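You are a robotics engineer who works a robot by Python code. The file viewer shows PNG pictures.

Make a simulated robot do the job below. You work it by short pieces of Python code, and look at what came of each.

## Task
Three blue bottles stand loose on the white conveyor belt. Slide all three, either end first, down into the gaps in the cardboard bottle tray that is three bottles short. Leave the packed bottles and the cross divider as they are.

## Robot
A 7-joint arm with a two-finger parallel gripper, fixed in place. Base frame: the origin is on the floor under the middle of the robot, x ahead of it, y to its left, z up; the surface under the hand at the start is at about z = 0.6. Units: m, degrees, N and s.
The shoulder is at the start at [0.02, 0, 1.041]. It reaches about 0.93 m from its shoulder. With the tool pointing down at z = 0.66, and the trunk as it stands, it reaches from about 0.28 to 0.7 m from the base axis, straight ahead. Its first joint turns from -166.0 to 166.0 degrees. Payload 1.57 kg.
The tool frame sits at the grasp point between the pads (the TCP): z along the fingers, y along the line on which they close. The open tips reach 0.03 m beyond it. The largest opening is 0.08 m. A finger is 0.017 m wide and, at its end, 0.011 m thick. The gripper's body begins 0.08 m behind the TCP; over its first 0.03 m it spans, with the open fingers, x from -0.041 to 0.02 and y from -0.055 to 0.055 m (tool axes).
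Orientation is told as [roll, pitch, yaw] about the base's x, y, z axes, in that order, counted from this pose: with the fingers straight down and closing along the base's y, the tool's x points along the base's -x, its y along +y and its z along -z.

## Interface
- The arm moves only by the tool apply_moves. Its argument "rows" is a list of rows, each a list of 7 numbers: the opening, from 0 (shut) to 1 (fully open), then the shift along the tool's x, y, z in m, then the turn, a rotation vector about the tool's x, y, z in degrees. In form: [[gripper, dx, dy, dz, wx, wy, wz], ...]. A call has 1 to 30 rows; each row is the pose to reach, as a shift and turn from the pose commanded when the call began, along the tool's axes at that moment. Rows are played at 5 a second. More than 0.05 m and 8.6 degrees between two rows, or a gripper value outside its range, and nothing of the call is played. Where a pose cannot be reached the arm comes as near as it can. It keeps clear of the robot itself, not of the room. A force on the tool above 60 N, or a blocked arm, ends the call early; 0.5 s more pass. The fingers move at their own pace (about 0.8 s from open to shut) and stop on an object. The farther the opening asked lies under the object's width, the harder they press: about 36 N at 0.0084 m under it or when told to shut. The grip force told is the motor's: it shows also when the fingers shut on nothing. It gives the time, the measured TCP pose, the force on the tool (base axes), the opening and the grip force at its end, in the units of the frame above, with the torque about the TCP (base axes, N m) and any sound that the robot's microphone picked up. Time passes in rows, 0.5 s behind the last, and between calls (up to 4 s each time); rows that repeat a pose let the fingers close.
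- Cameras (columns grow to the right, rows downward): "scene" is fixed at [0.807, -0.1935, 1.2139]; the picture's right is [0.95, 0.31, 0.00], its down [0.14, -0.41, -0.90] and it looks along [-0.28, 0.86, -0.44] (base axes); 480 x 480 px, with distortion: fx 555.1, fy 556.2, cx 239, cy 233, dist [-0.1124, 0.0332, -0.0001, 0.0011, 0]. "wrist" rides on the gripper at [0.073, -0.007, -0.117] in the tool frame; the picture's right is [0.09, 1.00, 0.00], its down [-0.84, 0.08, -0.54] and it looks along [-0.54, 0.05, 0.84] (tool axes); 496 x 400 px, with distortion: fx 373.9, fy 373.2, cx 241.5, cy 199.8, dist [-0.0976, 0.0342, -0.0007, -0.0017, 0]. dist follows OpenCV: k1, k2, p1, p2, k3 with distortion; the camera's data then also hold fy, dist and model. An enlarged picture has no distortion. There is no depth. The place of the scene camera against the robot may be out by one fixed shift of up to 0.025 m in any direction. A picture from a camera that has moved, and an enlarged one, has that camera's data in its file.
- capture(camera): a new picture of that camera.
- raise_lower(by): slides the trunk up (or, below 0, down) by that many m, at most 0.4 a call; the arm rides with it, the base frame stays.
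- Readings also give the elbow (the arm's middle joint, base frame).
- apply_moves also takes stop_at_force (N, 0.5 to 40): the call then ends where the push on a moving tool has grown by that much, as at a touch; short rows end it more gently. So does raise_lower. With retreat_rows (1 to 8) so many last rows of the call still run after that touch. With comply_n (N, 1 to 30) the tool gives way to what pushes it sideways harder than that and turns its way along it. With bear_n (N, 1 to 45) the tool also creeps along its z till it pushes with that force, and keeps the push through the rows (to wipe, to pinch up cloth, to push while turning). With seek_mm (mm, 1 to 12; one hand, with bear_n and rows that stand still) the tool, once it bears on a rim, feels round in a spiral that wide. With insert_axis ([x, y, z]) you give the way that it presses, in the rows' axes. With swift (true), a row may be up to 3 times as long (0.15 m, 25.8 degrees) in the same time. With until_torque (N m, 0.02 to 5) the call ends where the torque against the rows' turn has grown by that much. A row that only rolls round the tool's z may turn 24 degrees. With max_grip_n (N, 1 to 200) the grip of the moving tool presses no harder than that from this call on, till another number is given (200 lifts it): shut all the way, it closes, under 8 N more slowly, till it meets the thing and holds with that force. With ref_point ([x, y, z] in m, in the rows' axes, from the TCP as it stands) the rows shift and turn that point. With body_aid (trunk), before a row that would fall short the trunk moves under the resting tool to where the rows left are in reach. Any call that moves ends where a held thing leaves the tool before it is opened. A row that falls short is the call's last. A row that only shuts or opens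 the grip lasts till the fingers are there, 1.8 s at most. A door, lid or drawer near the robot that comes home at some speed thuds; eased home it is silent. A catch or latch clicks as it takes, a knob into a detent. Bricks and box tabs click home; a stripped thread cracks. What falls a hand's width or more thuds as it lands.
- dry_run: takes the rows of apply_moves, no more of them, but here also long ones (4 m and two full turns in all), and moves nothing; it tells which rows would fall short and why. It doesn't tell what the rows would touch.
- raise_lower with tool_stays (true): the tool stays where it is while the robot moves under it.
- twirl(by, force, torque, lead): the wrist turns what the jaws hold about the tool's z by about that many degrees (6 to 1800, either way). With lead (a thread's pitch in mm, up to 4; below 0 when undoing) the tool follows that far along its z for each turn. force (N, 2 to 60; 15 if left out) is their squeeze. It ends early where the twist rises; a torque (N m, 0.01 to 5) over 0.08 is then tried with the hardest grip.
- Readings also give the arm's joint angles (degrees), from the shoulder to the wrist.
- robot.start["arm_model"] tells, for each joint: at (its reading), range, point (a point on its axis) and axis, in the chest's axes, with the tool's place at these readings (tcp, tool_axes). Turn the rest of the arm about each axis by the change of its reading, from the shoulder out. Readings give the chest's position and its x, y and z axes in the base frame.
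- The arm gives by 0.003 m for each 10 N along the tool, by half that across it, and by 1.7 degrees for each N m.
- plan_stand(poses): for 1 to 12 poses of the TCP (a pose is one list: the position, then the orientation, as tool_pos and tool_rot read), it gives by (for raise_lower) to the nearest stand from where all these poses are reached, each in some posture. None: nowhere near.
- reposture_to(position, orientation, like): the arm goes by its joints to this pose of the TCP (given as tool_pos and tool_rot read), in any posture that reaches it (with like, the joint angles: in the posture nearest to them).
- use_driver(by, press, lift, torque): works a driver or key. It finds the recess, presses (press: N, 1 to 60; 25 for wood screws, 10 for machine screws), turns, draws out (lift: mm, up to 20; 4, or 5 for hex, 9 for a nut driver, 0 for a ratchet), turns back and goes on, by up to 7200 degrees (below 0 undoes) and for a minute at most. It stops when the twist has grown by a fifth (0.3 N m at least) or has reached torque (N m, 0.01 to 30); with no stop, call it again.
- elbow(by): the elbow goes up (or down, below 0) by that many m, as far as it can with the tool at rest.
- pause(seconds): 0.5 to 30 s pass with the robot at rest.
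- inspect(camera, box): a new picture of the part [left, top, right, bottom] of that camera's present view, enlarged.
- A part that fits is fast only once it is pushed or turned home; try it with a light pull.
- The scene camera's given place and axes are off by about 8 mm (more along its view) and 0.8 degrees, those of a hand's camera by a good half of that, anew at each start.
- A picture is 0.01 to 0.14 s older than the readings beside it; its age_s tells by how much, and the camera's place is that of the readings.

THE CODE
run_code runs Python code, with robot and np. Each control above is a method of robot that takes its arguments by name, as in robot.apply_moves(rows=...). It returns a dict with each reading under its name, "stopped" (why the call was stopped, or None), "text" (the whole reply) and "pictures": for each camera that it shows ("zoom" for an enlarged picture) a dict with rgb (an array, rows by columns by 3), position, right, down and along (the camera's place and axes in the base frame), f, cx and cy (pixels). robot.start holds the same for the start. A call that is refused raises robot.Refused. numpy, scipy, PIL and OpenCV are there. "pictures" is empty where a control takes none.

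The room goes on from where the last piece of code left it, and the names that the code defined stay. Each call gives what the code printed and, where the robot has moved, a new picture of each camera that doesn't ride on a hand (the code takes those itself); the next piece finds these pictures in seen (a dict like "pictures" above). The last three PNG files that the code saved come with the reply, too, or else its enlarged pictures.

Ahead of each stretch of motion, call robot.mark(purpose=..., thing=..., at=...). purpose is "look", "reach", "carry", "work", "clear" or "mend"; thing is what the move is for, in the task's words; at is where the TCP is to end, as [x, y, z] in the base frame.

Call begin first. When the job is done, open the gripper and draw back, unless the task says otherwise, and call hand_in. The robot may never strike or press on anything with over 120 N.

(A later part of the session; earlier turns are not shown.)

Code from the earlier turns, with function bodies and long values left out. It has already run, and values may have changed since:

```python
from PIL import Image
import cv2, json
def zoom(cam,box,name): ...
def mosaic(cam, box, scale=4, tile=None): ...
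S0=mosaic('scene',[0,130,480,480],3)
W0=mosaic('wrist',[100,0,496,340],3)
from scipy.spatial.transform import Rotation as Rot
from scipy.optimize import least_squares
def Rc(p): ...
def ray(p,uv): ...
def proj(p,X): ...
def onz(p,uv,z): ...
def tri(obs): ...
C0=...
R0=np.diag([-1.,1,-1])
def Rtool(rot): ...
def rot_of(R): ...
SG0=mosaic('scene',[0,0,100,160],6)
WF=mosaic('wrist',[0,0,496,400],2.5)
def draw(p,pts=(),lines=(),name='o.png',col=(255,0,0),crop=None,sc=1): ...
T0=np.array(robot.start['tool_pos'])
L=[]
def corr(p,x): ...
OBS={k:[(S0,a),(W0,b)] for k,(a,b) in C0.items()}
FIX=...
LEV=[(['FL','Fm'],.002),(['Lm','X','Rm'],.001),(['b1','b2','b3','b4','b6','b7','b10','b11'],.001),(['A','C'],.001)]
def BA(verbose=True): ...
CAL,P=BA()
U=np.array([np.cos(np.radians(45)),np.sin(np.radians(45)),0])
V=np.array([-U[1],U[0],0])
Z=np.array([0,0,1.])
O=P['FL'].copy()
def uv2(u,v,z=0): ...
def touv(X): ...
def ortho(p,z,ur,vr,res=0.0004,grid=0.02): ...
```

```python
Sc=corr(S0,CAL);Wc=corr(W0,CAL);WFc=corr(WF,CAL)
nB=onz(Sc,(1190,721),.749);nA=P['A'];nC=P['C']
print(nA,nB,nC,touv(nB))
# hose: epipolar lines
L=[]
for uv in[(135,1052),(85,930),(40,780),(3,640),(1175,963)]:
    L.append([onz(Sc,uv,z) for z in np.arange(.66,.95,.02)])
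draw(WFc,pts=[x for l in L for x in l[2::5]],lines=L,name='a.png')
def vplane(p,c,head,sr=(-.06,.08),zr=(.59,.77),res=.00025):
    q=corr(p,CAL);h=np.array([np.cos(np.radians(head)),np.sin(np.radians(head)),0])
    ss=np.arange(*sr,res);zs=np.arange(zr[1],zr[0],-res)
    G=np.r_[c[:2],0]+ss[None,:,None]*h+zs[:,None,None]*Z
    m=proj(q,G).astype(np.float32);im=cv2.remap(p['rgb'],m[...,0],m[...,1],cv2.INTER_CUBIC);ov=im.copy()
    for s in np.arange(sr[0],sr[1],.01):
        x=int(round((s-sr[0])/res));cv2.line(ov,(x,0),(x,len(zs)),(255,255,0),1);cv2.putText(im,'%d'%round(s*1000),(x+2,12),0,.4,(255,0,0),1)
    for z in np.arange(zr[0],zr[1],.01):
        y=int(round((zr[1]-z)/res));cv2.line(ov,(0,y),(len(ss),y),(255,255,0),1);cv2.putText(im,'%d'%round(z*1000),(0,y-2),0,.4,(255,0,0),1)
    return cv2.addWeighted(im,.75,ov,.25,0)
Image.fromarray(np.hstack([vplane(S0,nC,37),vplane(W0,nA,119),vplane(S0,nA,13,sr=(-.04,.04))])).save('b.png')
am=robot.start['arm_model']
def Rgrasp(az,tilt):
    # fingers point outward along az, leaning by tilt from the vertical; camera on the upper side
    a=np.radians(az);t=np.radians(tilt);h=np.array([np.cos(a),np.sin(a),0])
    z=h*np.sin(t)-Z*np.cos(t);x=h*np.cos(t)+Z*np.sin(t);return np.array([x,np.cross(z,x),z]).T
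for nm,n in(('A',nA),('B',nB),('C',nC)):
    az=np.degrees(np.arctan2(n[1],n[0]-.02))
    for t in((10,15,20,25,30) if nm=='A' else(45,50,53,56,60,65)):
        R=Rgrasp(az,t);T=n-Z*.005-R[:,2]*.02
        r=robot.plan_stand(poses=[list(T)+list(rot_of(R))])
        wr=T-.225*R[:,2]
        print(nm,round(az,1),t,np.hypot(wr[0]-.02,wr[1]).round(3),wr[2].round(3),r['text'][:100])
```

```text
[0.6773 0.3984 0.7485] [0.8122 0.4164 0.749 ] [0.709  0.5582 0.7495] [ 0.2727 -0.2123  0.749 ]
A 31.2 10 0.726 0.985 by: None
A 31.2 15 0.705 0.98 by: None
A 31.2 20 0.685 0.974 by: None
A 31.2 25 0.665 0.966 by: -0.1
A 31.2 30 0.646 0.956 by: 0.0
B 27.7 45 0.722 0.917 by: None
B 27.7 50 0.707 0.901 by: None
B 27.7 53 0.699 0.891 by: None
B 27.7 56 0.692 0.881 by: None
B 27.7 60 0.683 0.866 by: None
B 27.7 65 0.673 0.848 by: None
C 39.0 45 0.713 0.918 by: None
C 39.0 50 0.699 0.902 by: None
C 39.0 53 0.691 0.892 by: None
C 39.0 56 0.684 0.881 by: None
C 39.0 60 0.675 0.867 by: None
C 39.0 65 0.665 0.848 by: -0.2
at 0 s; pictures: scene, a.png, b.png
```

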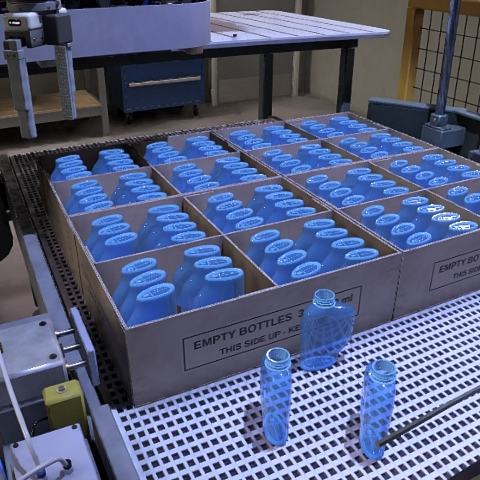

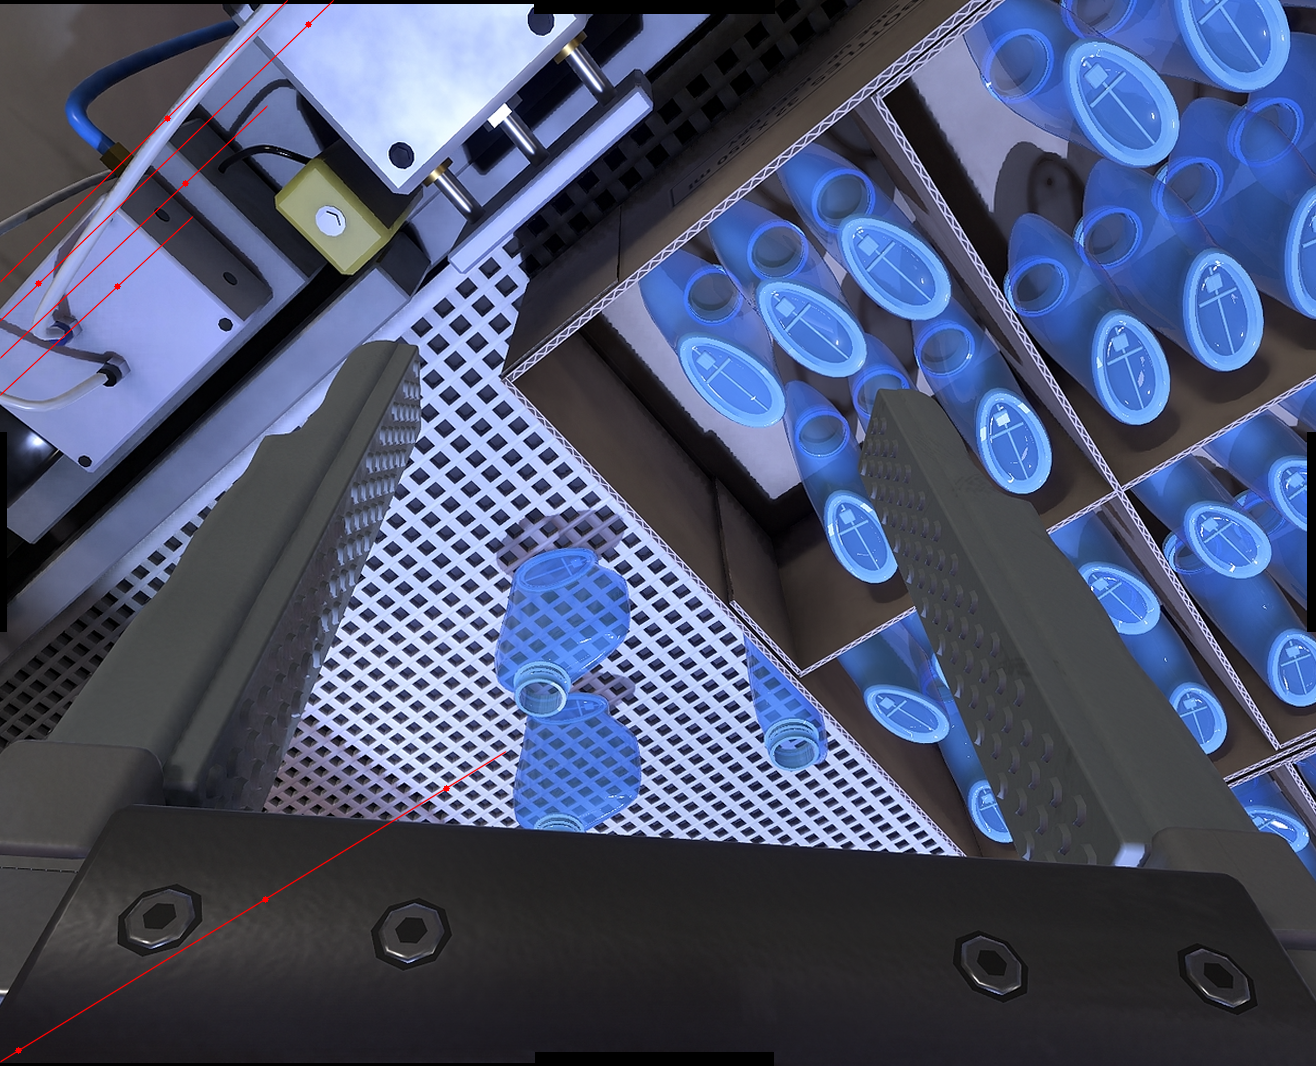

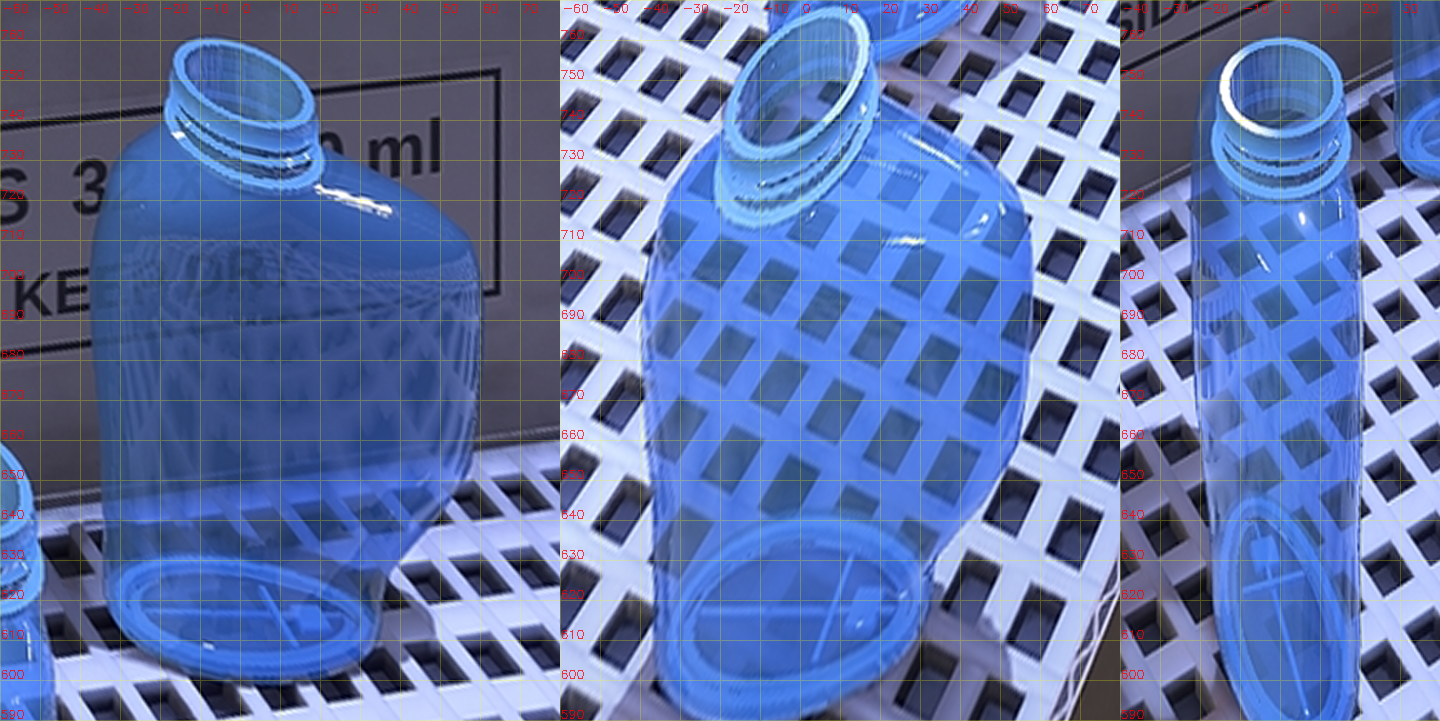

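```python
def row(Tc,Rcur,T,R,g):
    return [float(g)]+list(map(float,Rcur.T@(T-Tc)))+list(map(float,np.degrees(Rot.from_matrix(Rcur.T@R).as_rotvec())))
FL=np.diag([-1.,-1,1])
for d in(.66,.67,.68,.69,.695,.70,.71):
    R=Rgrasp(28,55)@FL;wr=np.array([.0206+d*np.cos(np.radians(28)),d*np.sin(np.radians(28)),1.04]);T=wr+.225*R[:,2]
    r=robot.dry_run(rows=[row(T0,R0,T,R,1)]);print(d,r['text'])
print(r.keys())
```

```text
0.66 every row is in reach
0.67 every row is in reach
0.68 every row is in reach
0.69 every row is in reach
0.695 every row is in reach
0.7 every row is in reach
0.71 would fall short: row 1 (row 1: the arm is stretched; short by 0.012 m and 1.0 degrees; no clear posture reaches the last pose from here; with body_aid the robot looks for a place from which the rows are in reach)
dict_keys(['stopped', 'text', 'would fall short', 'pictures'])
at 0 s; pictures: scene
```

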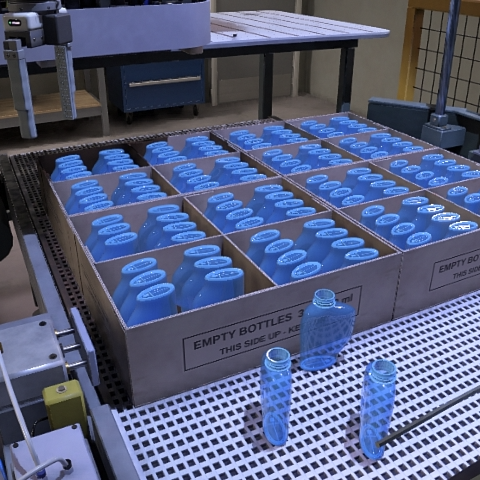

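```python
def plane(p,o,a,b,ar,br,res=.0001,g=.005):
    q=corr(p,CAL)
    ss=np.arange(*ar,res);zs=np.arange(br[1],br[0],-res)
    G=o+ss[None,:,None]*a+zs[:,None,None]*b
    m=proj(q,G).astype(np.float32);im=cv2.remap(p['rgb'],m[...,0],m[...,1],cv2.INTER_CUBIC);im=(255*(im/255.)**.7).astype(np.uint8);ov=im.copy()
    for s in np.arange(ar[0],ar[1],g):
        x=int(round((s-ar[0])/res));cv2.line(ov,(x,0),(x,len(zs)),(255,255,0),1);cv2.putText(im,'%d'%round(s*1000),(x+2,12),0,.4,(255,0,0),1)
    for z in np.arange(br[0],br[1],g):
        y=int(round((br[1]-z)/res));cv2.line(ov,(0,y),(len(ss),y),(255,255,0),1);cv2.putText(im,'%d'%round(z*1000),(0,y-2),0,.4,(255,0,0),1)
    return cv2.addWeighted(im,.75,ov,.25,0)
Image.fromarray(plane(WF,T0+R0[:,0]*.0085,R0[:,1],R0[:,2],(-.065,.065),(-.06,.04))).save('a.png')
Image.fromarray(np.hstack([plane(SG0,T0+R0[:,1]*.04,-R0[:,0],-R0[:,2],(-.03,.05),(-.04,.14),.0002,.01),plane(SG0,T0-R0[:,1]*.052,-R0[:,0],-R0[:,2],(-.03,.05),(-.04,.14),.0002,.01)])).save('b.png')
```

```text
at 0 s; pictures: a.png, b.png
```

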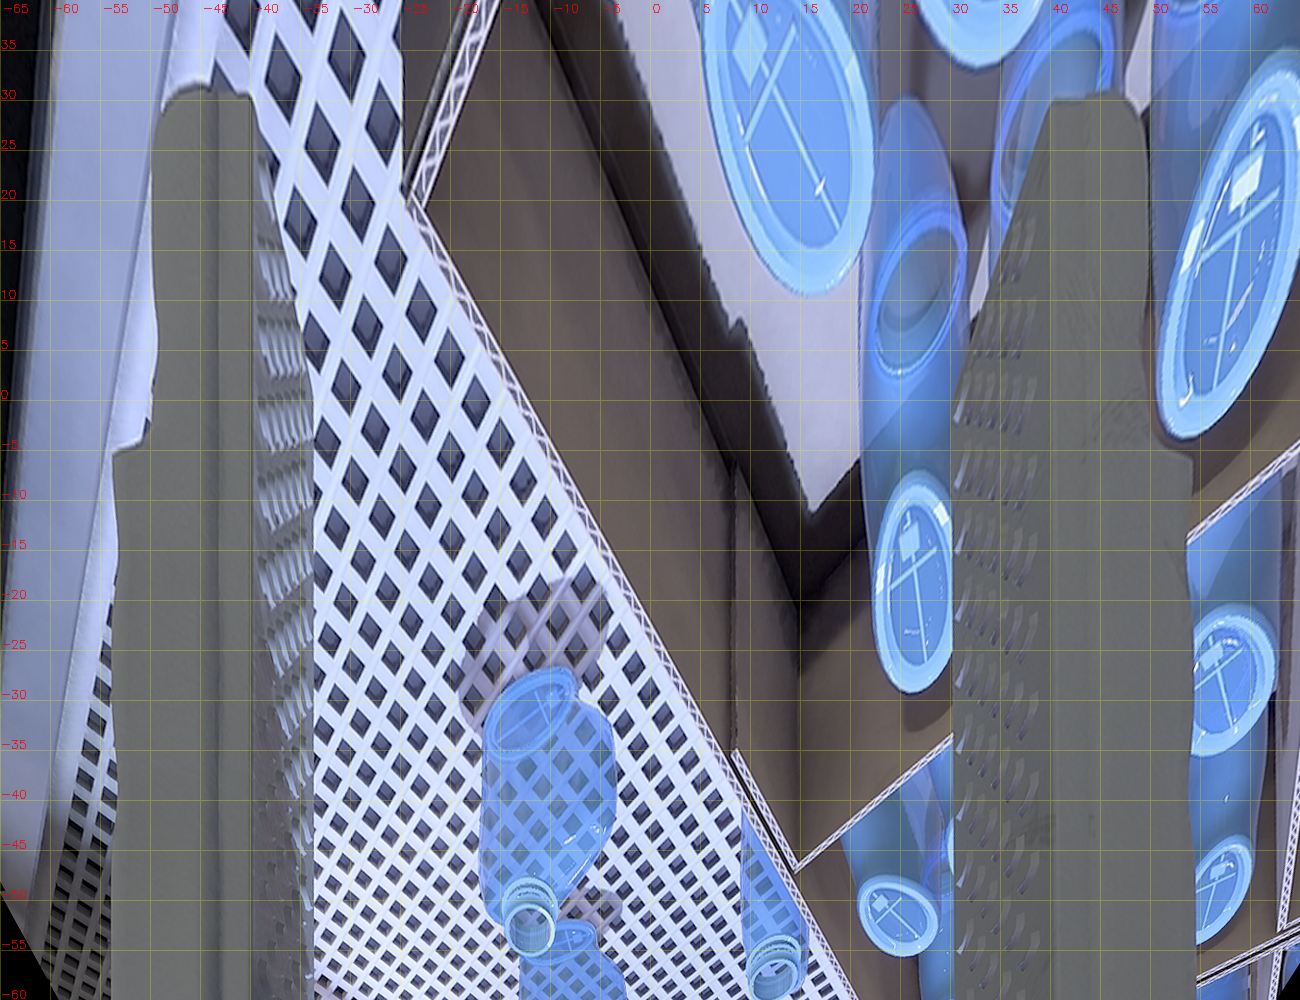

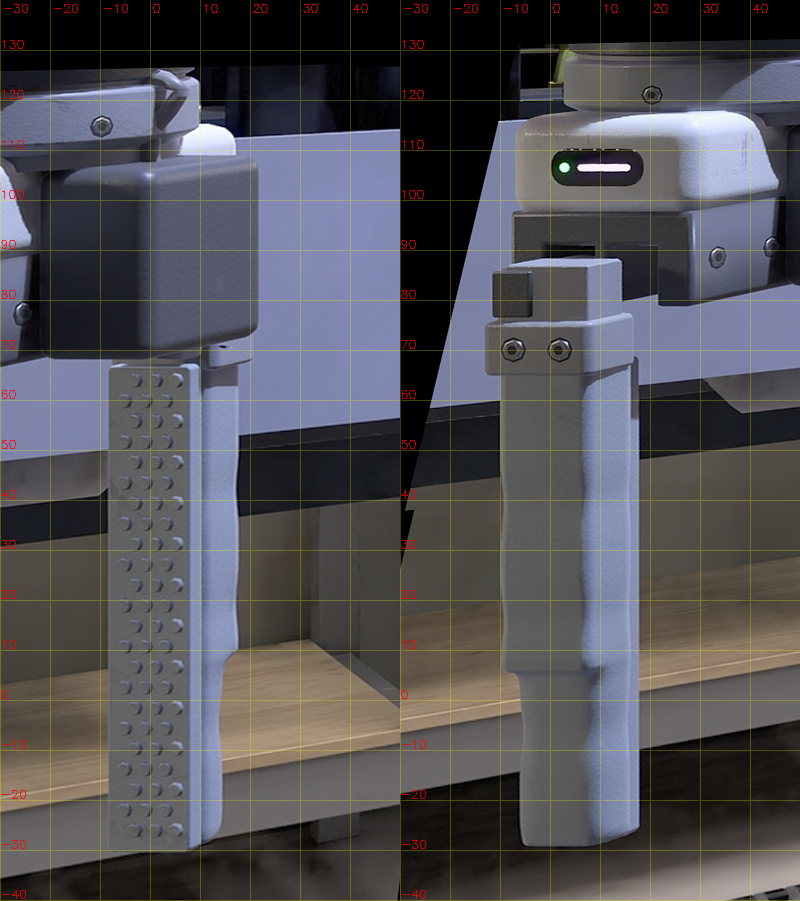

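```python
AT=np.array(am['at']);RNG=np.array(am['range']);PT=np.array(am['point']);AX=np.array(am['axis']);AX/=np.linalg.norm(AX,axis=1)[:,None]
def fk(q,ch=1.0402):
    R=np.eye(3);t=np.array([.0006,.0005,ch]);pts=[]
    for i in range(7):
        pts.append(R@PT[i]+t)
        Ri=Rot.from_rotvec(AX[i]*np.radians(q[i]-AT[i])).as_matrix()
        t=R@(PT[i]-Ri@PT[i])+t;R=R@Ri
    return R@np.array(am['tcp'])+t,R@np.array(am['tool_axes']).T,np.array(pts)
def iks(T,R,ch,n=60,seed=0):
    rs=np.random.RandomState(seed);out=[]
    def f(q):
        t,r,_=fk(q,ch);return np.r_[(t-T)*1000,Rot.from_matrix(r.T@R).as_rotvec()*300]
    for i in range(n):
        q0=np.array([-45,70,rs.uniform(-100,100),50,rs.uniform(-160,160),rs.uniform(-70,70),rs.uniform(-170,170)])
        s=least_squares(f,q0,bounds=(RNG[:,0],RNG[:,1]),max_nfev=40)
        if s.cost<.05: out.append(s.x)
    return out
def gp(n,az,tilt,dz=.005,s=.02,near=False):
    R=Rgrasp(az,tilt)
    if near:R=R@FL
    return n-Z*dz-R[:,2]*s,R
G1=uv2(.052,.031,.751);G2=uv2(.165,.035,.751);G3=uv2(.052,.226,.751)
for nm,(T,R) in dict(C=gp(nC,52,58),G2=gp(G2,45,58),G2up=gp(G2+.16*Z,45,58),B=gp(nB,22,60),G1=gp(G1,-32,60)).items():
    o=iks(T,R,.95,24);o.sort(key=lambda q:(np.sign(q[5]),np.sign(q[4]+q[6]),q[2]))
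    print(nm)
    for q in o:print('  ',np.round(q),fk(q,.95)[2][3].round(2))
```

```text
C
   [-46.  83. -39.  34. -80. -28. -71.] [0.29 0.24 0.97]
   [ -39.   80.  -13.   34. -106.  -20.  -70.] [0.31 0.22 0.98]
   [ -38.   80.  -11.   34. -107.  -20.  -70.] [0.31 0.22 0.98]
   [ -34.   80.    4.   34. -128.  -16.  -63.] [0.32 0.2  0.98]
   [ -29.   81.   22.   34. -164.  -13.  -45.] [0.33 0.19 0.98]
   [-24.  84.  42.  34. 152. -14. -18.] [0.34 0.17 0.96]
   [-23.  84.  45.  34. 146. -14. -16.] [0.34 0.17 0.96]
   [-21.  88.  61.  34. 118. -18.  -3.] [0.35 0.15 0.94]
   [-20.  90.  69.  34. 108. -20.  -0.] [0.35 0.15 0.94]
   [-36.  80.  -4.  34.  64.  18. 112.] [0.31 0.21 0.98]
   [-36.  80.  -4.  34.  63.  18. 112.] [0.31 0.21 0.98]
   [-30.  80.  18.  34.  26.  13. 129.] [0.33 0.19 0.98]
   [-29.  81.  20.  34.  21.  13. 132.] [0.33 0.19 0.98]
   [-28.  81.  26.  34.   8.  13. 140.] [0.33 0.18 0.97]
G2
   [ -70.   63.  -40.   90.  -30.  -31. -121.] [0.16 0.3  1.09]
   [ -67.   61.  -36.   90.  -29.  -29. -127.] [0.17 0.29 1.1 ]
   [ -60.   58.  -25.   90.  -24.  -26. -140.] [0.19 0.27 1.12]
   [ -59.   57.  -23.   90.  -22.  -26. -144.] [0.2  0.27 1.12]
   [ -48.   55.   -7.   90.  -10.  -23. -167.] [0.23 0.23 1.13]
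   [ -46.   54.   -4.   90.   -8.  -23. -171.] [0.24 0.22 1.13]
   [ -46.   54.   -4.   90.   -8.  -23. -171.] [0.24 0.22 1.13]
   [-38.  55.   8.  90.   3. -22. 171.] [0.27 0.2  1.13]
   [-25.  58.  26.  90.  18. -24. 142.] [0.3  0.15 1.12]
   [-14.  65.  44.  90.  29. -29. 117.] [0.34 0.11 1.08]
   [-14.  65.  44.  90.  29. -29. 117.] [0.34 0.11 1.08]
   [-11.  68.  50.  90.  31. -32. 108.] [0.35 0.09 1.06]
   [ -2.  83.  71.  90.  34. -42.  83.] [0.38 0.05 0.98]
   [ -1.  86.  74.  90.  34. -44.  79.] [0.38 0.04 0.97]
   [ -27.   57.   24.   90. -164.   24.  -34.] [0.3  0.16 1.12]
   [ -26.   58.   25.   90. -163.   24.  -36.] [0.3  0.15 1.12]
   [ -21.   60.   32.   90. -158.   26.  -47.] [0.32 0.14 1.11]
   [ -12.   67.   48.   90. -149.   31.  -69.] [0.35 0.1  1.07]
   [-70.  63. -41.  90. 149.  31.  60.] [0.16 0.31 1.09]
   [-55.  56. -18.  90. 162.  24.  29.] [0.21 0.25 1.12]
   [-54.  56. -15.  90. 163.  24.  26.] [0.21 0.25 1.13]
   [-53.  55. -14.  90. 164.  24.  24.] [0.22 0.25 1.13]
G2up
   [-76.  49. -52.  89. -65. -28. -88.] [0.11 0.27 1.17]
   [-76.  49. -51.  89. -65. -27. -89.] [0.12 0.27 1.17]
   [ -57.   39.  -20.   89.  -58.  -11. -114.] [0.17 0.2  1.21]
   [ -53.   38.  -15.   89.  -54.  -10. -121.] [0.18 0.2  1.21]
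   [ -50.   38.  -10.   89.  -46.   -8. -131.] [0.19 0.19 1.21]
   [ -42.   38.    2.   89.  -10.   -5. -172.] [0.2  0.17 1.21]
   [ -42.   38.    2.   89.  -10.   -5. -172.] [0.2  0.17 1.21]
   [-29.  39.  20.  90.  51.  -9. 119.] [0.24 0.13 1.21]
   [-23.  41.  30.  89.  60. -13. 105.] [0.25 0.12 1.2 ]
   [-21.  42.  33.  89.  62. -14. 101.] [0.26 0.11 1.2 ]
   [-16.  45.  41.  89.  65. -18.  94.] [0.27 0.1  1.19]
   [-13.  47.  47.  89.  65. -21.  90.] [0.29 0.09 1.18]
   [ -8.  51.  55.  89.  65. -26.  84.] [0.3  0.07 1.16]
   [  1.  84.  97.  89.  51. -57.  56.] [0.38 0.03 0.99]
   [ -29.   39.   21.   89. -129.    9.  -62.] [0.24 0.13 1.21]
   [ -24.   41.   28.   89. -121.   12.  -73.] [0.25 0.12 1.2 ]
   [  -4.   57.   66.   89. -116.   33. -103.] [0.33 0.05 1.13]
   [-85.  64. -75.  89. 120.  43. 105.] [0.08 0.32 1.1 ]
   [-50.  38.  -9.  89. 135.   8.  49.] [0.19 0.19 1.21]
B
   [-46.  94. -80.  35. -72. -23. -27.] [0.29 0.24 0.92]
   [-43.  87. -55.  35. -95. -15. -30.] [0.3  0.23 0.95]
   [-23.  81.  22.  35.  96. -15.  67.] [0.35 0.15 0.97]
   [-21.  83.  32.  35.  86. -18.  67.] [0.35 0.14 0.97]
   [-20.  83.  36.  35.  83. -19.  67.] [0.35 0.14 0.96]
   [-20.  83.  36.  35.  82. -19.  67.] [0.35 0.14 0.96]
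   [-17.  85.  47.  35.  74. -22.  65.] [0.36 0.13 0.96]
   [-17.  86.  50.  35.  72. -23.  64.] [0.36 0.13 0.95]
   [ -34.   81.  -16.   35.   -1.    6. -160.] [0.32 0.19 0.98]
   [ -34.   81.  -16.   35.   -2.    6. -160.] [0.32 0.19 0.98]
   [ -31.   80.   -4.   35.  -40.    8. -133.] [0.33 0.18 0.98]
   [ -29.   80.    1.   35.  -53.    9. -125.] [0.34 0.18 0.98]
   [ -29.   80.    2.   35.  -55.    9. -124.] [0.34 0.18 0.98]
   [ -28.   80.    4.   35.  -59.    9. -122.] [0.34 0.17 0.98]
   [ -27.   80.    9.   35.  -67.   11. -118.] [0.34 0.17 0.98]
   [ -26.   80.   12.   35.  -71.   12. -116.] [0.34 0.17 0.98]
   [ -24.   81.   18.   35.  -80.   13. -114.] [0.34 0.16 0.97]
   [ -18.   84.   41.   35. -101.   20. -114.] [0.36 0.14 0.96]
   [-45.  90. -65.  35.  96.  18. 150.] [0.3  0.23 0.94]
   [-40.  84. -40.  35.  66.  10. 155.] [0.31 0.22 0.96]
G1
   [-54.  66.  15.  68. 104. -81. 133.] [0.21 0.28 1.07]
   [-95.  91. -77.  68.  23.  57. -94.] [0.02 0.36 0.94]
   [-91.  80. -60.  68.  -1.  55. -81.] [0.05 0.36 0.99]
   [-83.  72. -41.  68. -25.  58. -67.] [0.08 0.35 1.04]
   [-81.  70. -35.  68. -31.  59. -64.] [0.09 0.34 1.05]
   [-80.  70. -34.  68. -33.  60. -63.] [0.1  0.34 1.05]
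   [-79.  69. -32.  68. -35.  60. -62.] [0.1  0.34 1.05]
   [-79.  69. -31.  68. -36.  61. -62.] [0.11 0.34 1.05]
   [-78.  68. -29.  68. -38.  61. -61.] [0.11 0.34 1.05]
   [-77.  68. -27.  68. -40.  62. -60.] [0.11 0.33 1.06]
   [-65.  65.  -4.  68. -61.  71. -51.] [0.17 0.31 1.07]
   [-63.  65.  -0.  68. -64.  73. -50.] [0.18 0.3  1.07]
   [-63.  65.  -0.  68. -64.  73. -50.] [0.18 0.3  1.07]
   [-49.  67.  25.  68. -84.  86. -46.] [0.24 0.27 1.06]
at 0 s; pictures: none, as the robot has not moved
```

```python
from scipy.spatial.transform import Slerp
from scipy.ndimage import gaussian_filter1d
ST={'T':T0.copy(),'R':R0.copy(),'g':1.0,'last':robot.start}
def path(way,vmax=.035,wmax=7.5,start=None,blend=.6,ease=True):
    # way: list of (T,R,g); corners rounded, ends eased
    w=[start or (ST['T'],ST['R'],ST['g'])]+list(way)
    d=[max(np.linalg.norm(b[0]-a[0])/vmax,np.degrees(Rot.from_matrix(a[1].T@b[1]).magnitude())/wmax,.05) for a,b in zip(w,w[1:])]
    s=np.r_[0,np.cumsum(d)];N=400;ss=np.linspace(0,s[-1],N)
    Tp=np.array([np.interp(ss,s,[x[0][i] for x in w]) for i in range(3)]).T
    if blend and len(w)>2:
        ext=np.vstack([2*Tp[0]-Tp[:0:-1],Tp,2*Tp[-1]-Tp[-2::-1]]);Tp=gaussian_filter1d(ext,blend/s[-1]*N,axis=0)[N-1:2*N-1]
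    sl=Slerp(s,Rot.from_matrix([x[1] for x in w]))
    n=max(2,int(np.ceil(s[-1]+(1.6 if ease else 0))))
    v=np.ones(n)
    if ease: v=np.minimum(1,np.minimum(np.arange(n)+1,np.arange(n)[::-1]+1)*.4)
    t=np.minimum(np.cumsum(v)/v.sum()*s[-1],s[-1])
    return [(np.array([np.interp(x,ss,Tp[:,i]) for i in range(3)]),sl(x).as_matrix(),np.interp(x,s,[y[2] for y in w])) for x in t]
def rows_of(ps):
    out=[];prev=np.zeros(3)
    for T,R,g in ps:
        r=row(ST['T'],ST['R'],T,R,g);v=np.array(r[4:]);n=np.linalg.norm(v)
        if n>90:
            v2=v*(n-360)/n
            if np.linalg.norm(v2-prev)<np.linalg.norm(v-prev):v=v2
        prev=v;out.append(r[:4]+list(map(float,v)))
    return out
def play(ps,**kw):
    r=robot.apply_moves(rows=rows_of(ps),**kw);ST['last']=r
    T,R,g=ps[-1];Tm=np.array(r['tool_pos']);Rm=Rtool(r['tool_rot'])
    print(r['text']);print('err mm',np.round((Tm-T)*1000,1),'deg',np.round(np.degrees(Rot.from_matrix(Rm@R.T).as_rotvec()),2))
    if r['stopped']: ST.update(T=Tm,R=Rm,g=g)
    else: ST.update(T=T,R=R,g=g)
    return r
def wshot(scale=2.5,box=(0,0,496,400)):
    p=mosaic('wrist',list(box),scale);p['cam']='wrist';p['T']=np.array(ST['last']['tool_pos']);p['R']=Rtool(ST['last']['tool_rot']);return p
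def sshot(box,scale=3):
    p=mosaic('scene',list(box),scale);p['cam']='scene';return p
def wd(T,R,ch): return np.linalg.norm(T-.225*R[:,2]-[.0206,.0005,ch]).round(3)
G3=uv2(.055,.225,.751)
for az,t in((20,25),(22,25),(25,25),(22,23)):
    TA,RA=gp(nA,az,t,.006,.022);T3,R3=gp(G3,az-119+52,t,.006,.022)
    print(az,t,wd(TA,RA,1.04),wd(TA-.07*RA[:,2],RA,1.04),wd(T3,R3,1.04),wd(T3+.165*Z,R3,1.04))
    ps=path([(TA-.07*RA[:,2],RA,.65)])
    full=ps[2::3]+[ps[-1],(TA,RA,.6),(TA+.165*Z,RA,0)]+path([(T3+.165*Z,R3,0)],start=(TA+.165*Z,RA,0))[1::2]+[(T3+.165*Z,R3,0),(T3,R3,0)]
    print(len(ps),robot.dry_run(rows=rows_of(full))['text'])
```

```text
20 25 0.67 0.637 0.7 0.703
23 would fall short: row 11, 12, 13, 14, 15, 16, 17, 18 (row 11: joint 7 at its end (1 is at the shoulder); short by 0.023 m and 4.0 degrees; another posture of the arm reaches the last pose; with body_aid the robot looks for a place from which the rows are in reach)
22 25 0.669 0.636 0.697 0.7
23 would fall short: row 11, 12, 13, 14, 15, 16, 17, 18 (row 11: joint 7 at its end (1 is at the shoulder); short by 0.009 m and 2.0 degrees; another posture of the arm reaches the last pose; with body_aid the robot looks for a place from which the rows are in reach)
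25 25 0.668 0.635 0.692 0.695
23 would fall short: row 12, 13, 14, 15, 16, 17, 18 (row 12: joint 7 at its end (1 is at the shoulder); short by 0.059 m and 11.0 degrees; another posture of the arm reaches the last pose; with body_aid the robot looks for a place from which the rows are in reach)
22 23 0.676 0.646 0.694 0.697
23 would fall short: row 11, 12, 13, 14, 15, 16, 17, 18 (row 11: joint 7 at its end (1 is at the shoulder); short by 0.019 m and 4.0 degrees; another posture of the arm reaches the last pose; with body_aid the robot looks for a place from which the rows are in reach)
at 0 s; pictures: scene
```

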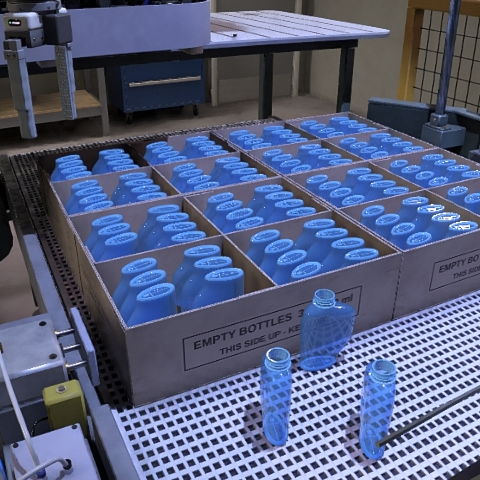

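```python
def Rz(a): return Rot.from_euler('z',a,degrees=True).as_matrix()
for az,t,hd in((22,22,56),(25,22,56),(28,22,56),(31,22,56),(28,24,56)):
    TA,RA=gp(nA,az,t,.006,.022);T3,R3=gp(G3,az-119+hd,t,.006,.022)
    print(az,t,wd(TA,RA,1.04),wd(TA+.165*Z,RA,1.04),wd(T3,R3,1.04),wd(T3+.165*Z,R3,1.04))
    pre=TA-.07*RA[:,2]
    ps=path([((T0+pre)/2+.02*Z,Rgrasp((180+360+az)/2,t/2),.85),(pre,RA,.65)],wmax=8.2,blend=3)
    full=ps[2::3]+[ps[-1],(TA,RA,.6),(TA+.165*Z,RA,0)]+path([(T3+.165*Z,R3,0)],start=(TA+.165*Z,RA,0))[1::2]+[(T3+.165*Z,R3,0),(T3,R3,0)]
    print(len(ps),robot.dry_run(rows=rows_of(full))['text'],'|',robot.dry_run(rows=rows_of(ps))['text'])
```

```text
22 22 0.68 0.684 0.686 0.69
27 every row is in reach | every row is in reach
25 22 0.679 0.683 0.681 0.685
27 every row is in reach | every row is in reach
28 22 0.679 0.682 0.677 0.681
28 every row is in reach | every row is in reach
31 22 0.679 0.682 0.672 0.676
28 every row is in reach | every row is in reach
28 24 0.671 0.674 0.679 0.682
28 every row is in reach | every row is in reach
at 0 s; pictures: scene
```

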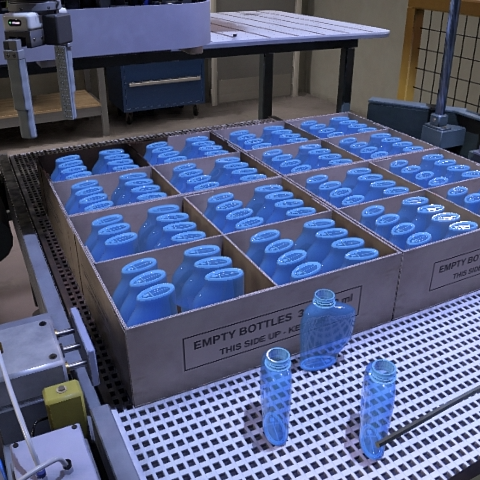

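```python
azA,tA=25,23
TA,RA=gp(nA,azA,tA,.006,.022);pre=TA-.07*RA[:,2]
robot.mark(purpose='reach',thing='nearest loose blue bottle',at=list(map(float,TA)))
ps=path([((T0+pre)/2+.02*Z,Rgrasp((540+azA)/2,tA/2),.85),(pre,RA,.65)],wmax=8.2,blend=3)
r=play(ps)
W1=wshot();Image.fromarray(W1['rgb']).save('a.png')
draw(corr(W1,CAL),pts=list(P.values())+[nB],name='b.png')
S1=sshot([180,150,400,400],4);Image.fromarray(S1['rgb']).save('c.png')
print(W1['R'].T@(W1['position']-W1['T']))
```

```text
t: 6.0
tool_pos: [0.646, 0.3842, 0.8258]
tool_rot: [0.1, 23.0, -154.9]
force: [-0.1, 0.1, 1.4]
torque: [0.01, -0.03, 0.01]
width: 0.0521
grasp_force: 0.2
joint angles: [-18.9, 66.1, 29.9, 57.4, -43.4, 42.4, -150.1]
elbow: [0.3382, 0.1254, 1.1608]
joints allow a turn about the tool's z of: [360.0, -30.0]
trunk travel left (down, up): [-0.221, 0.259]
chest position: [0.0006, 0.0005, 1.0402]
chest axes: [[1.0, 0.0, 0.0], [0.0, 1.0, 0.0], [0.0, 0.0, 1.0]]
err mm [ 1.3  1.  -1.3] deg [-0.08 -0.04  0.06]
[ 0.0736 -0.007  -0.1168]
at 6 s; pictures: scene, a.png, b.png, c.png
```

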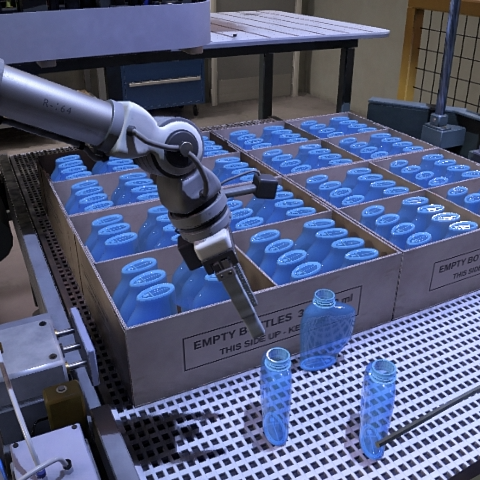

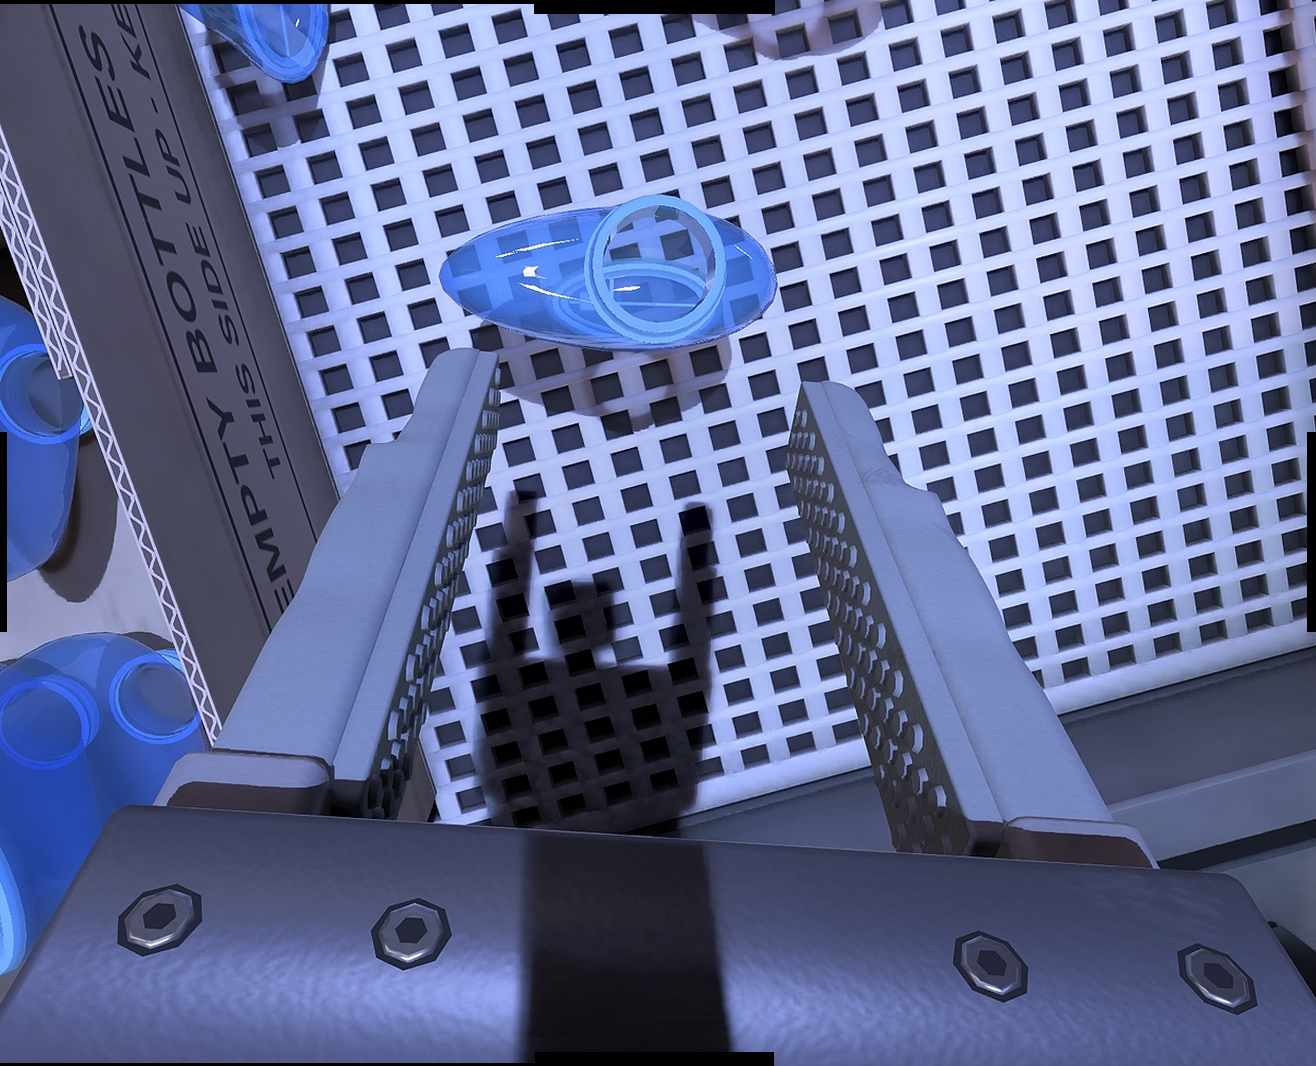

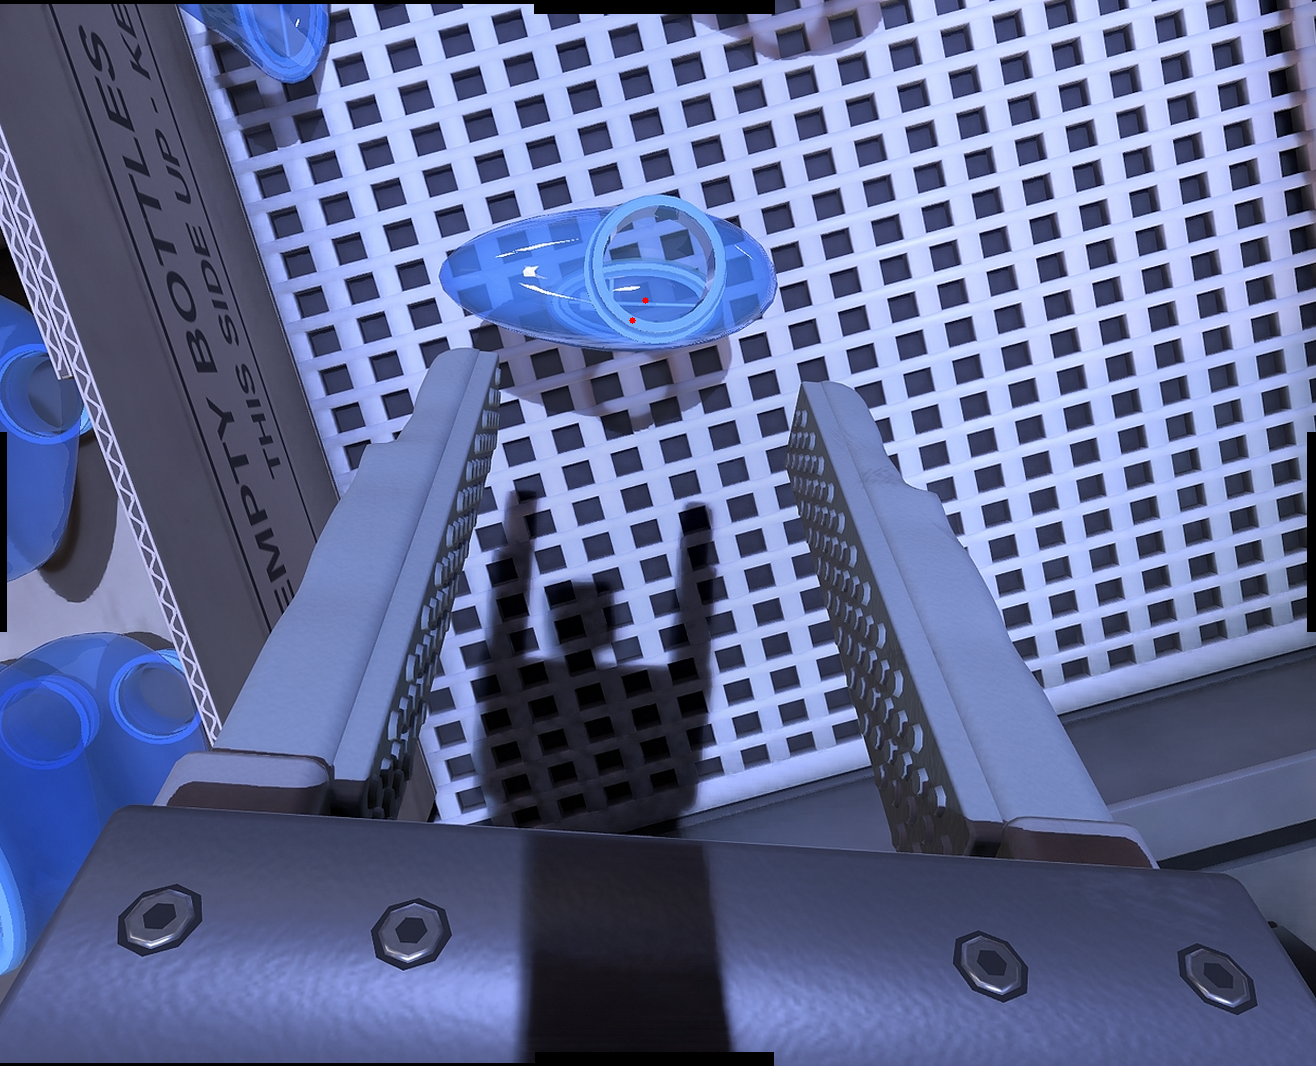

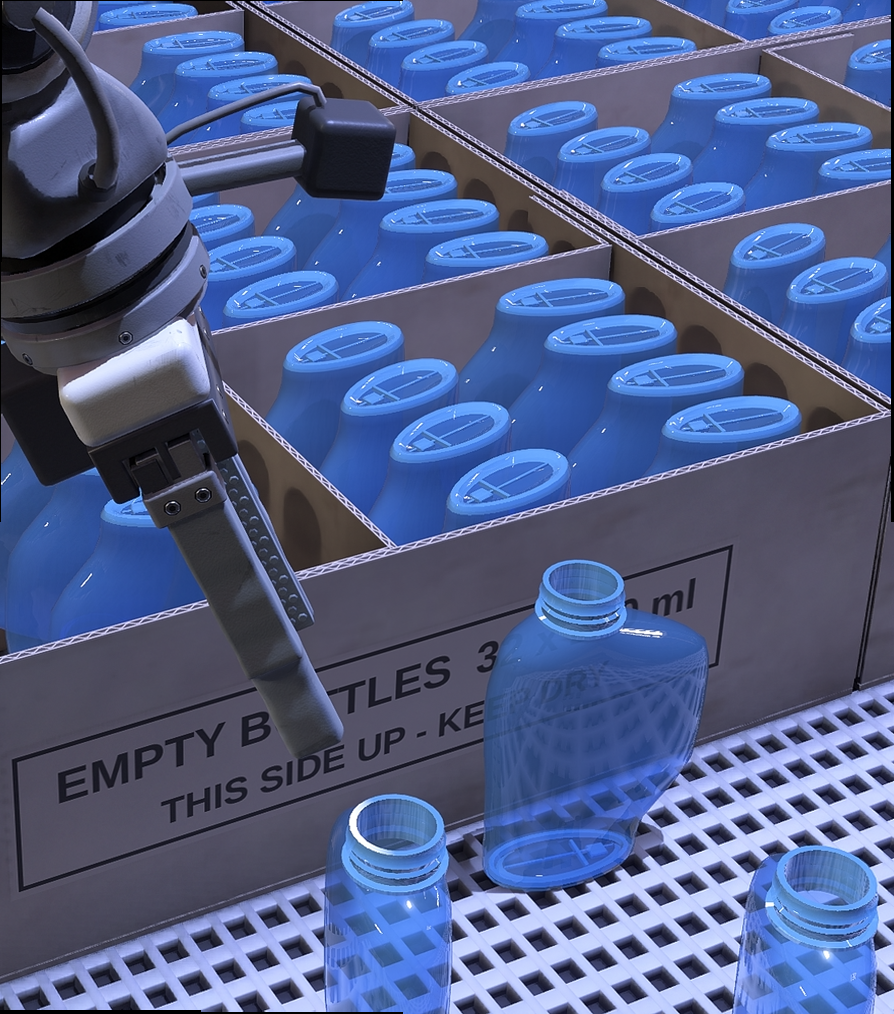

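```python
print(R0.T@Rc(W0));print(W1['R'].T@Rc(W1))
MP=np.array([.0733,-.007,-.1168]);MR=W1['R'].T@Rc(W1)
def settool(p): p['R']=Rc(p)@MR.T;p['T']=p['position']-p['R']@MP
for p in(W0,WF,W1):settool(p)
print(W0['T'],rot_of(W0['R']))
def tp(p,*x): return p['T']+p['R']@np.array(x)
FIX=[(SG0,(258,866),tp(W0,-.0085,-.04,.03),4),(SG0,(421,759),tp(W0,.0085,.04,.03),4),(SG0,(484,765),tp(W0,-.0085,.04,.03),4),
(WF,(417,346),tp(W0,.0085,-.04,.03),4),(WF,(420,432),tp(W0,-.0085,-.04,.03),5),(WF,(877,390),tp(W0,.0085,.04,.03),4),(WF,(857,477),tp(W0,-.0085,.04,.03),5),
(W1,(497,351),tp(W1,.0085,-.026,.03),4),(W1,(803,381),tp(W1,.0085,.026,.03),4),(S1,(321,749),tp(W1,0,.034,.03),4)]
OBS['A'].append((W1,(660,262)));OBS['Abase'].append((W1,(632,304)))
OBS['flap']=[(W0,(555,721)),(W1,(63,377))]
LEV[0]=(['FL','Fm','flap','X'],.001)
CAL,P=BA()
Image.fromarray(np.hstack([ortho(p,.612,(.04,.28),(-.30,.02),.0004) for p in(S0,W0,W1)])).save('c.png')
```

```text
[[ 0.092  -0.8367 -0.5399]
 [ 0.9958  0.077   0.0503]
 [-0.0005 -0.5422  0.8402]]
[[ 0.0897 -0.8367 -0.5403]
 [ 0.996   0.0752  0.0489]
 [-0.0003 -0.5425  0.8401]]
[0.356  0.426  1.0438] [0.0121 0.0213 0.1337]
cost 22.984966279870036 scene [ 0.0173 -0.0101  0.0132] [-0.953  -0.0088 -0.2952] wrist [-0.0029  0.0033 -0.0052] [-0.2514  0.5347 -0.2666]
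FL [0.4727 0.3738 0.7491] [0.0008 0.0007 0.0015] [[0.5, 0.7], [0.2, -0.5]]
Fm [0.6451 0.5534 0.7474] [0.0012 0.0012 0.0017] [[0.2, -1.2], [-0.5, -0.1]]
Lm [0.3331 0.5223 0.7485] [0.001  0.0013 0.0017] [[2.1, -0.5], [-0.5, -0.7]]
X [0.5036 0.6928 0.7485] [0.0015 0.0018 0.0017] [[0.4, 0.7], [0.1, -0.3]]
Rm [0.6761 0.8661 0.7484] [0.0026 0.0028 0.002 ] [[0.5, -1.6], [-0.4, -0.7]]
A [0.6873 0.3998 0.7402] [0.0007 0.0006 0.0018] [[2.5, 0.4], [-0.3, 4.6], [-0.7, 1.3]]
C [0.7176 0.5635 0.7409] [0.0015 0.0014 0.0019] [[-0.5, 1.4], [0.7, 0.7]]
bolt [0.419  0.2823 0.7017] [0.001  0.0009 0.0016] [[-0.4, 0.1], [0.3, 0.3]]
b1 [0.4651 0.4837 0.7425] [0.0008 0.0009 0.0016] [[-0.4, 0.2], [0.2, 0.3]]
b2 [0.435  0.5168 0.7426] [0.0009 0.0011 0.0016] [[0.2, -0.1], [-0.1, -0.2]]
b3 [0.4023 0.549  0.7422] [0.001  0.0013 0.0017] [[-0.0, -0.5], [-0.1, 0.0]]
b4 [0.5494 0.5682 0.7425] [0.0012 0.0012 0.0017] [[-0.6, 0.6], [0.4, 0.6]]
b6 [0.4837 0.6321 0.7425] [0.0013 0.0016 0.0017] [[-0.6, 0.6], [0.3, 0.4]]
b7 [0.3252 0.6259 0.7431] [0.0013 0.0019 0.0019] [[0.7, 0.7], [0.0, -0.4]]
b10 [0.4392 0.6761 0.7422] [0.0014 0.0019 0.0018] [[-0.7, -0.0], [0.1, 0.5]]
b11 [0.4069 0.7084 0.7424] [0.0015 0.0023 0.0019] [[-1.3, 0.8], [0.4, 0.7]]
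sc1 [0.3814 0.3211 0.7163] [0.0009 0.0009 0.0016] [[-0.3, 0.1], [0.2, 0.2]]
sc2 [0.3222 0.3811 0.7173] [0.001  0.0011 0.0016] [[2.0, -0.3], [-0.6, -0.7]]
Abase [0.6869 0.3998 0.6022] [0.001  0.0009 0.0025] [[-1.9, -0.6], [0.7, -1.7], [1.9, -1.7]]
flap [0.5962 0.5043 0.747 ] [0.0007 0.0009 0.0015] [[-1.1, 0.5], [-0.5, 0.1]]
[[3.3, -4.0], [-4.2, -0.5], [-3.0, -0.0], [4.6, -0.2], [4.1, 1.5], [-1.5, -3.1], [-3.0, -7.0], [5.9, 2.2], [-5.1, -1.2], [0.5, -3.1]]
at 6 s; pictures: c.png
```

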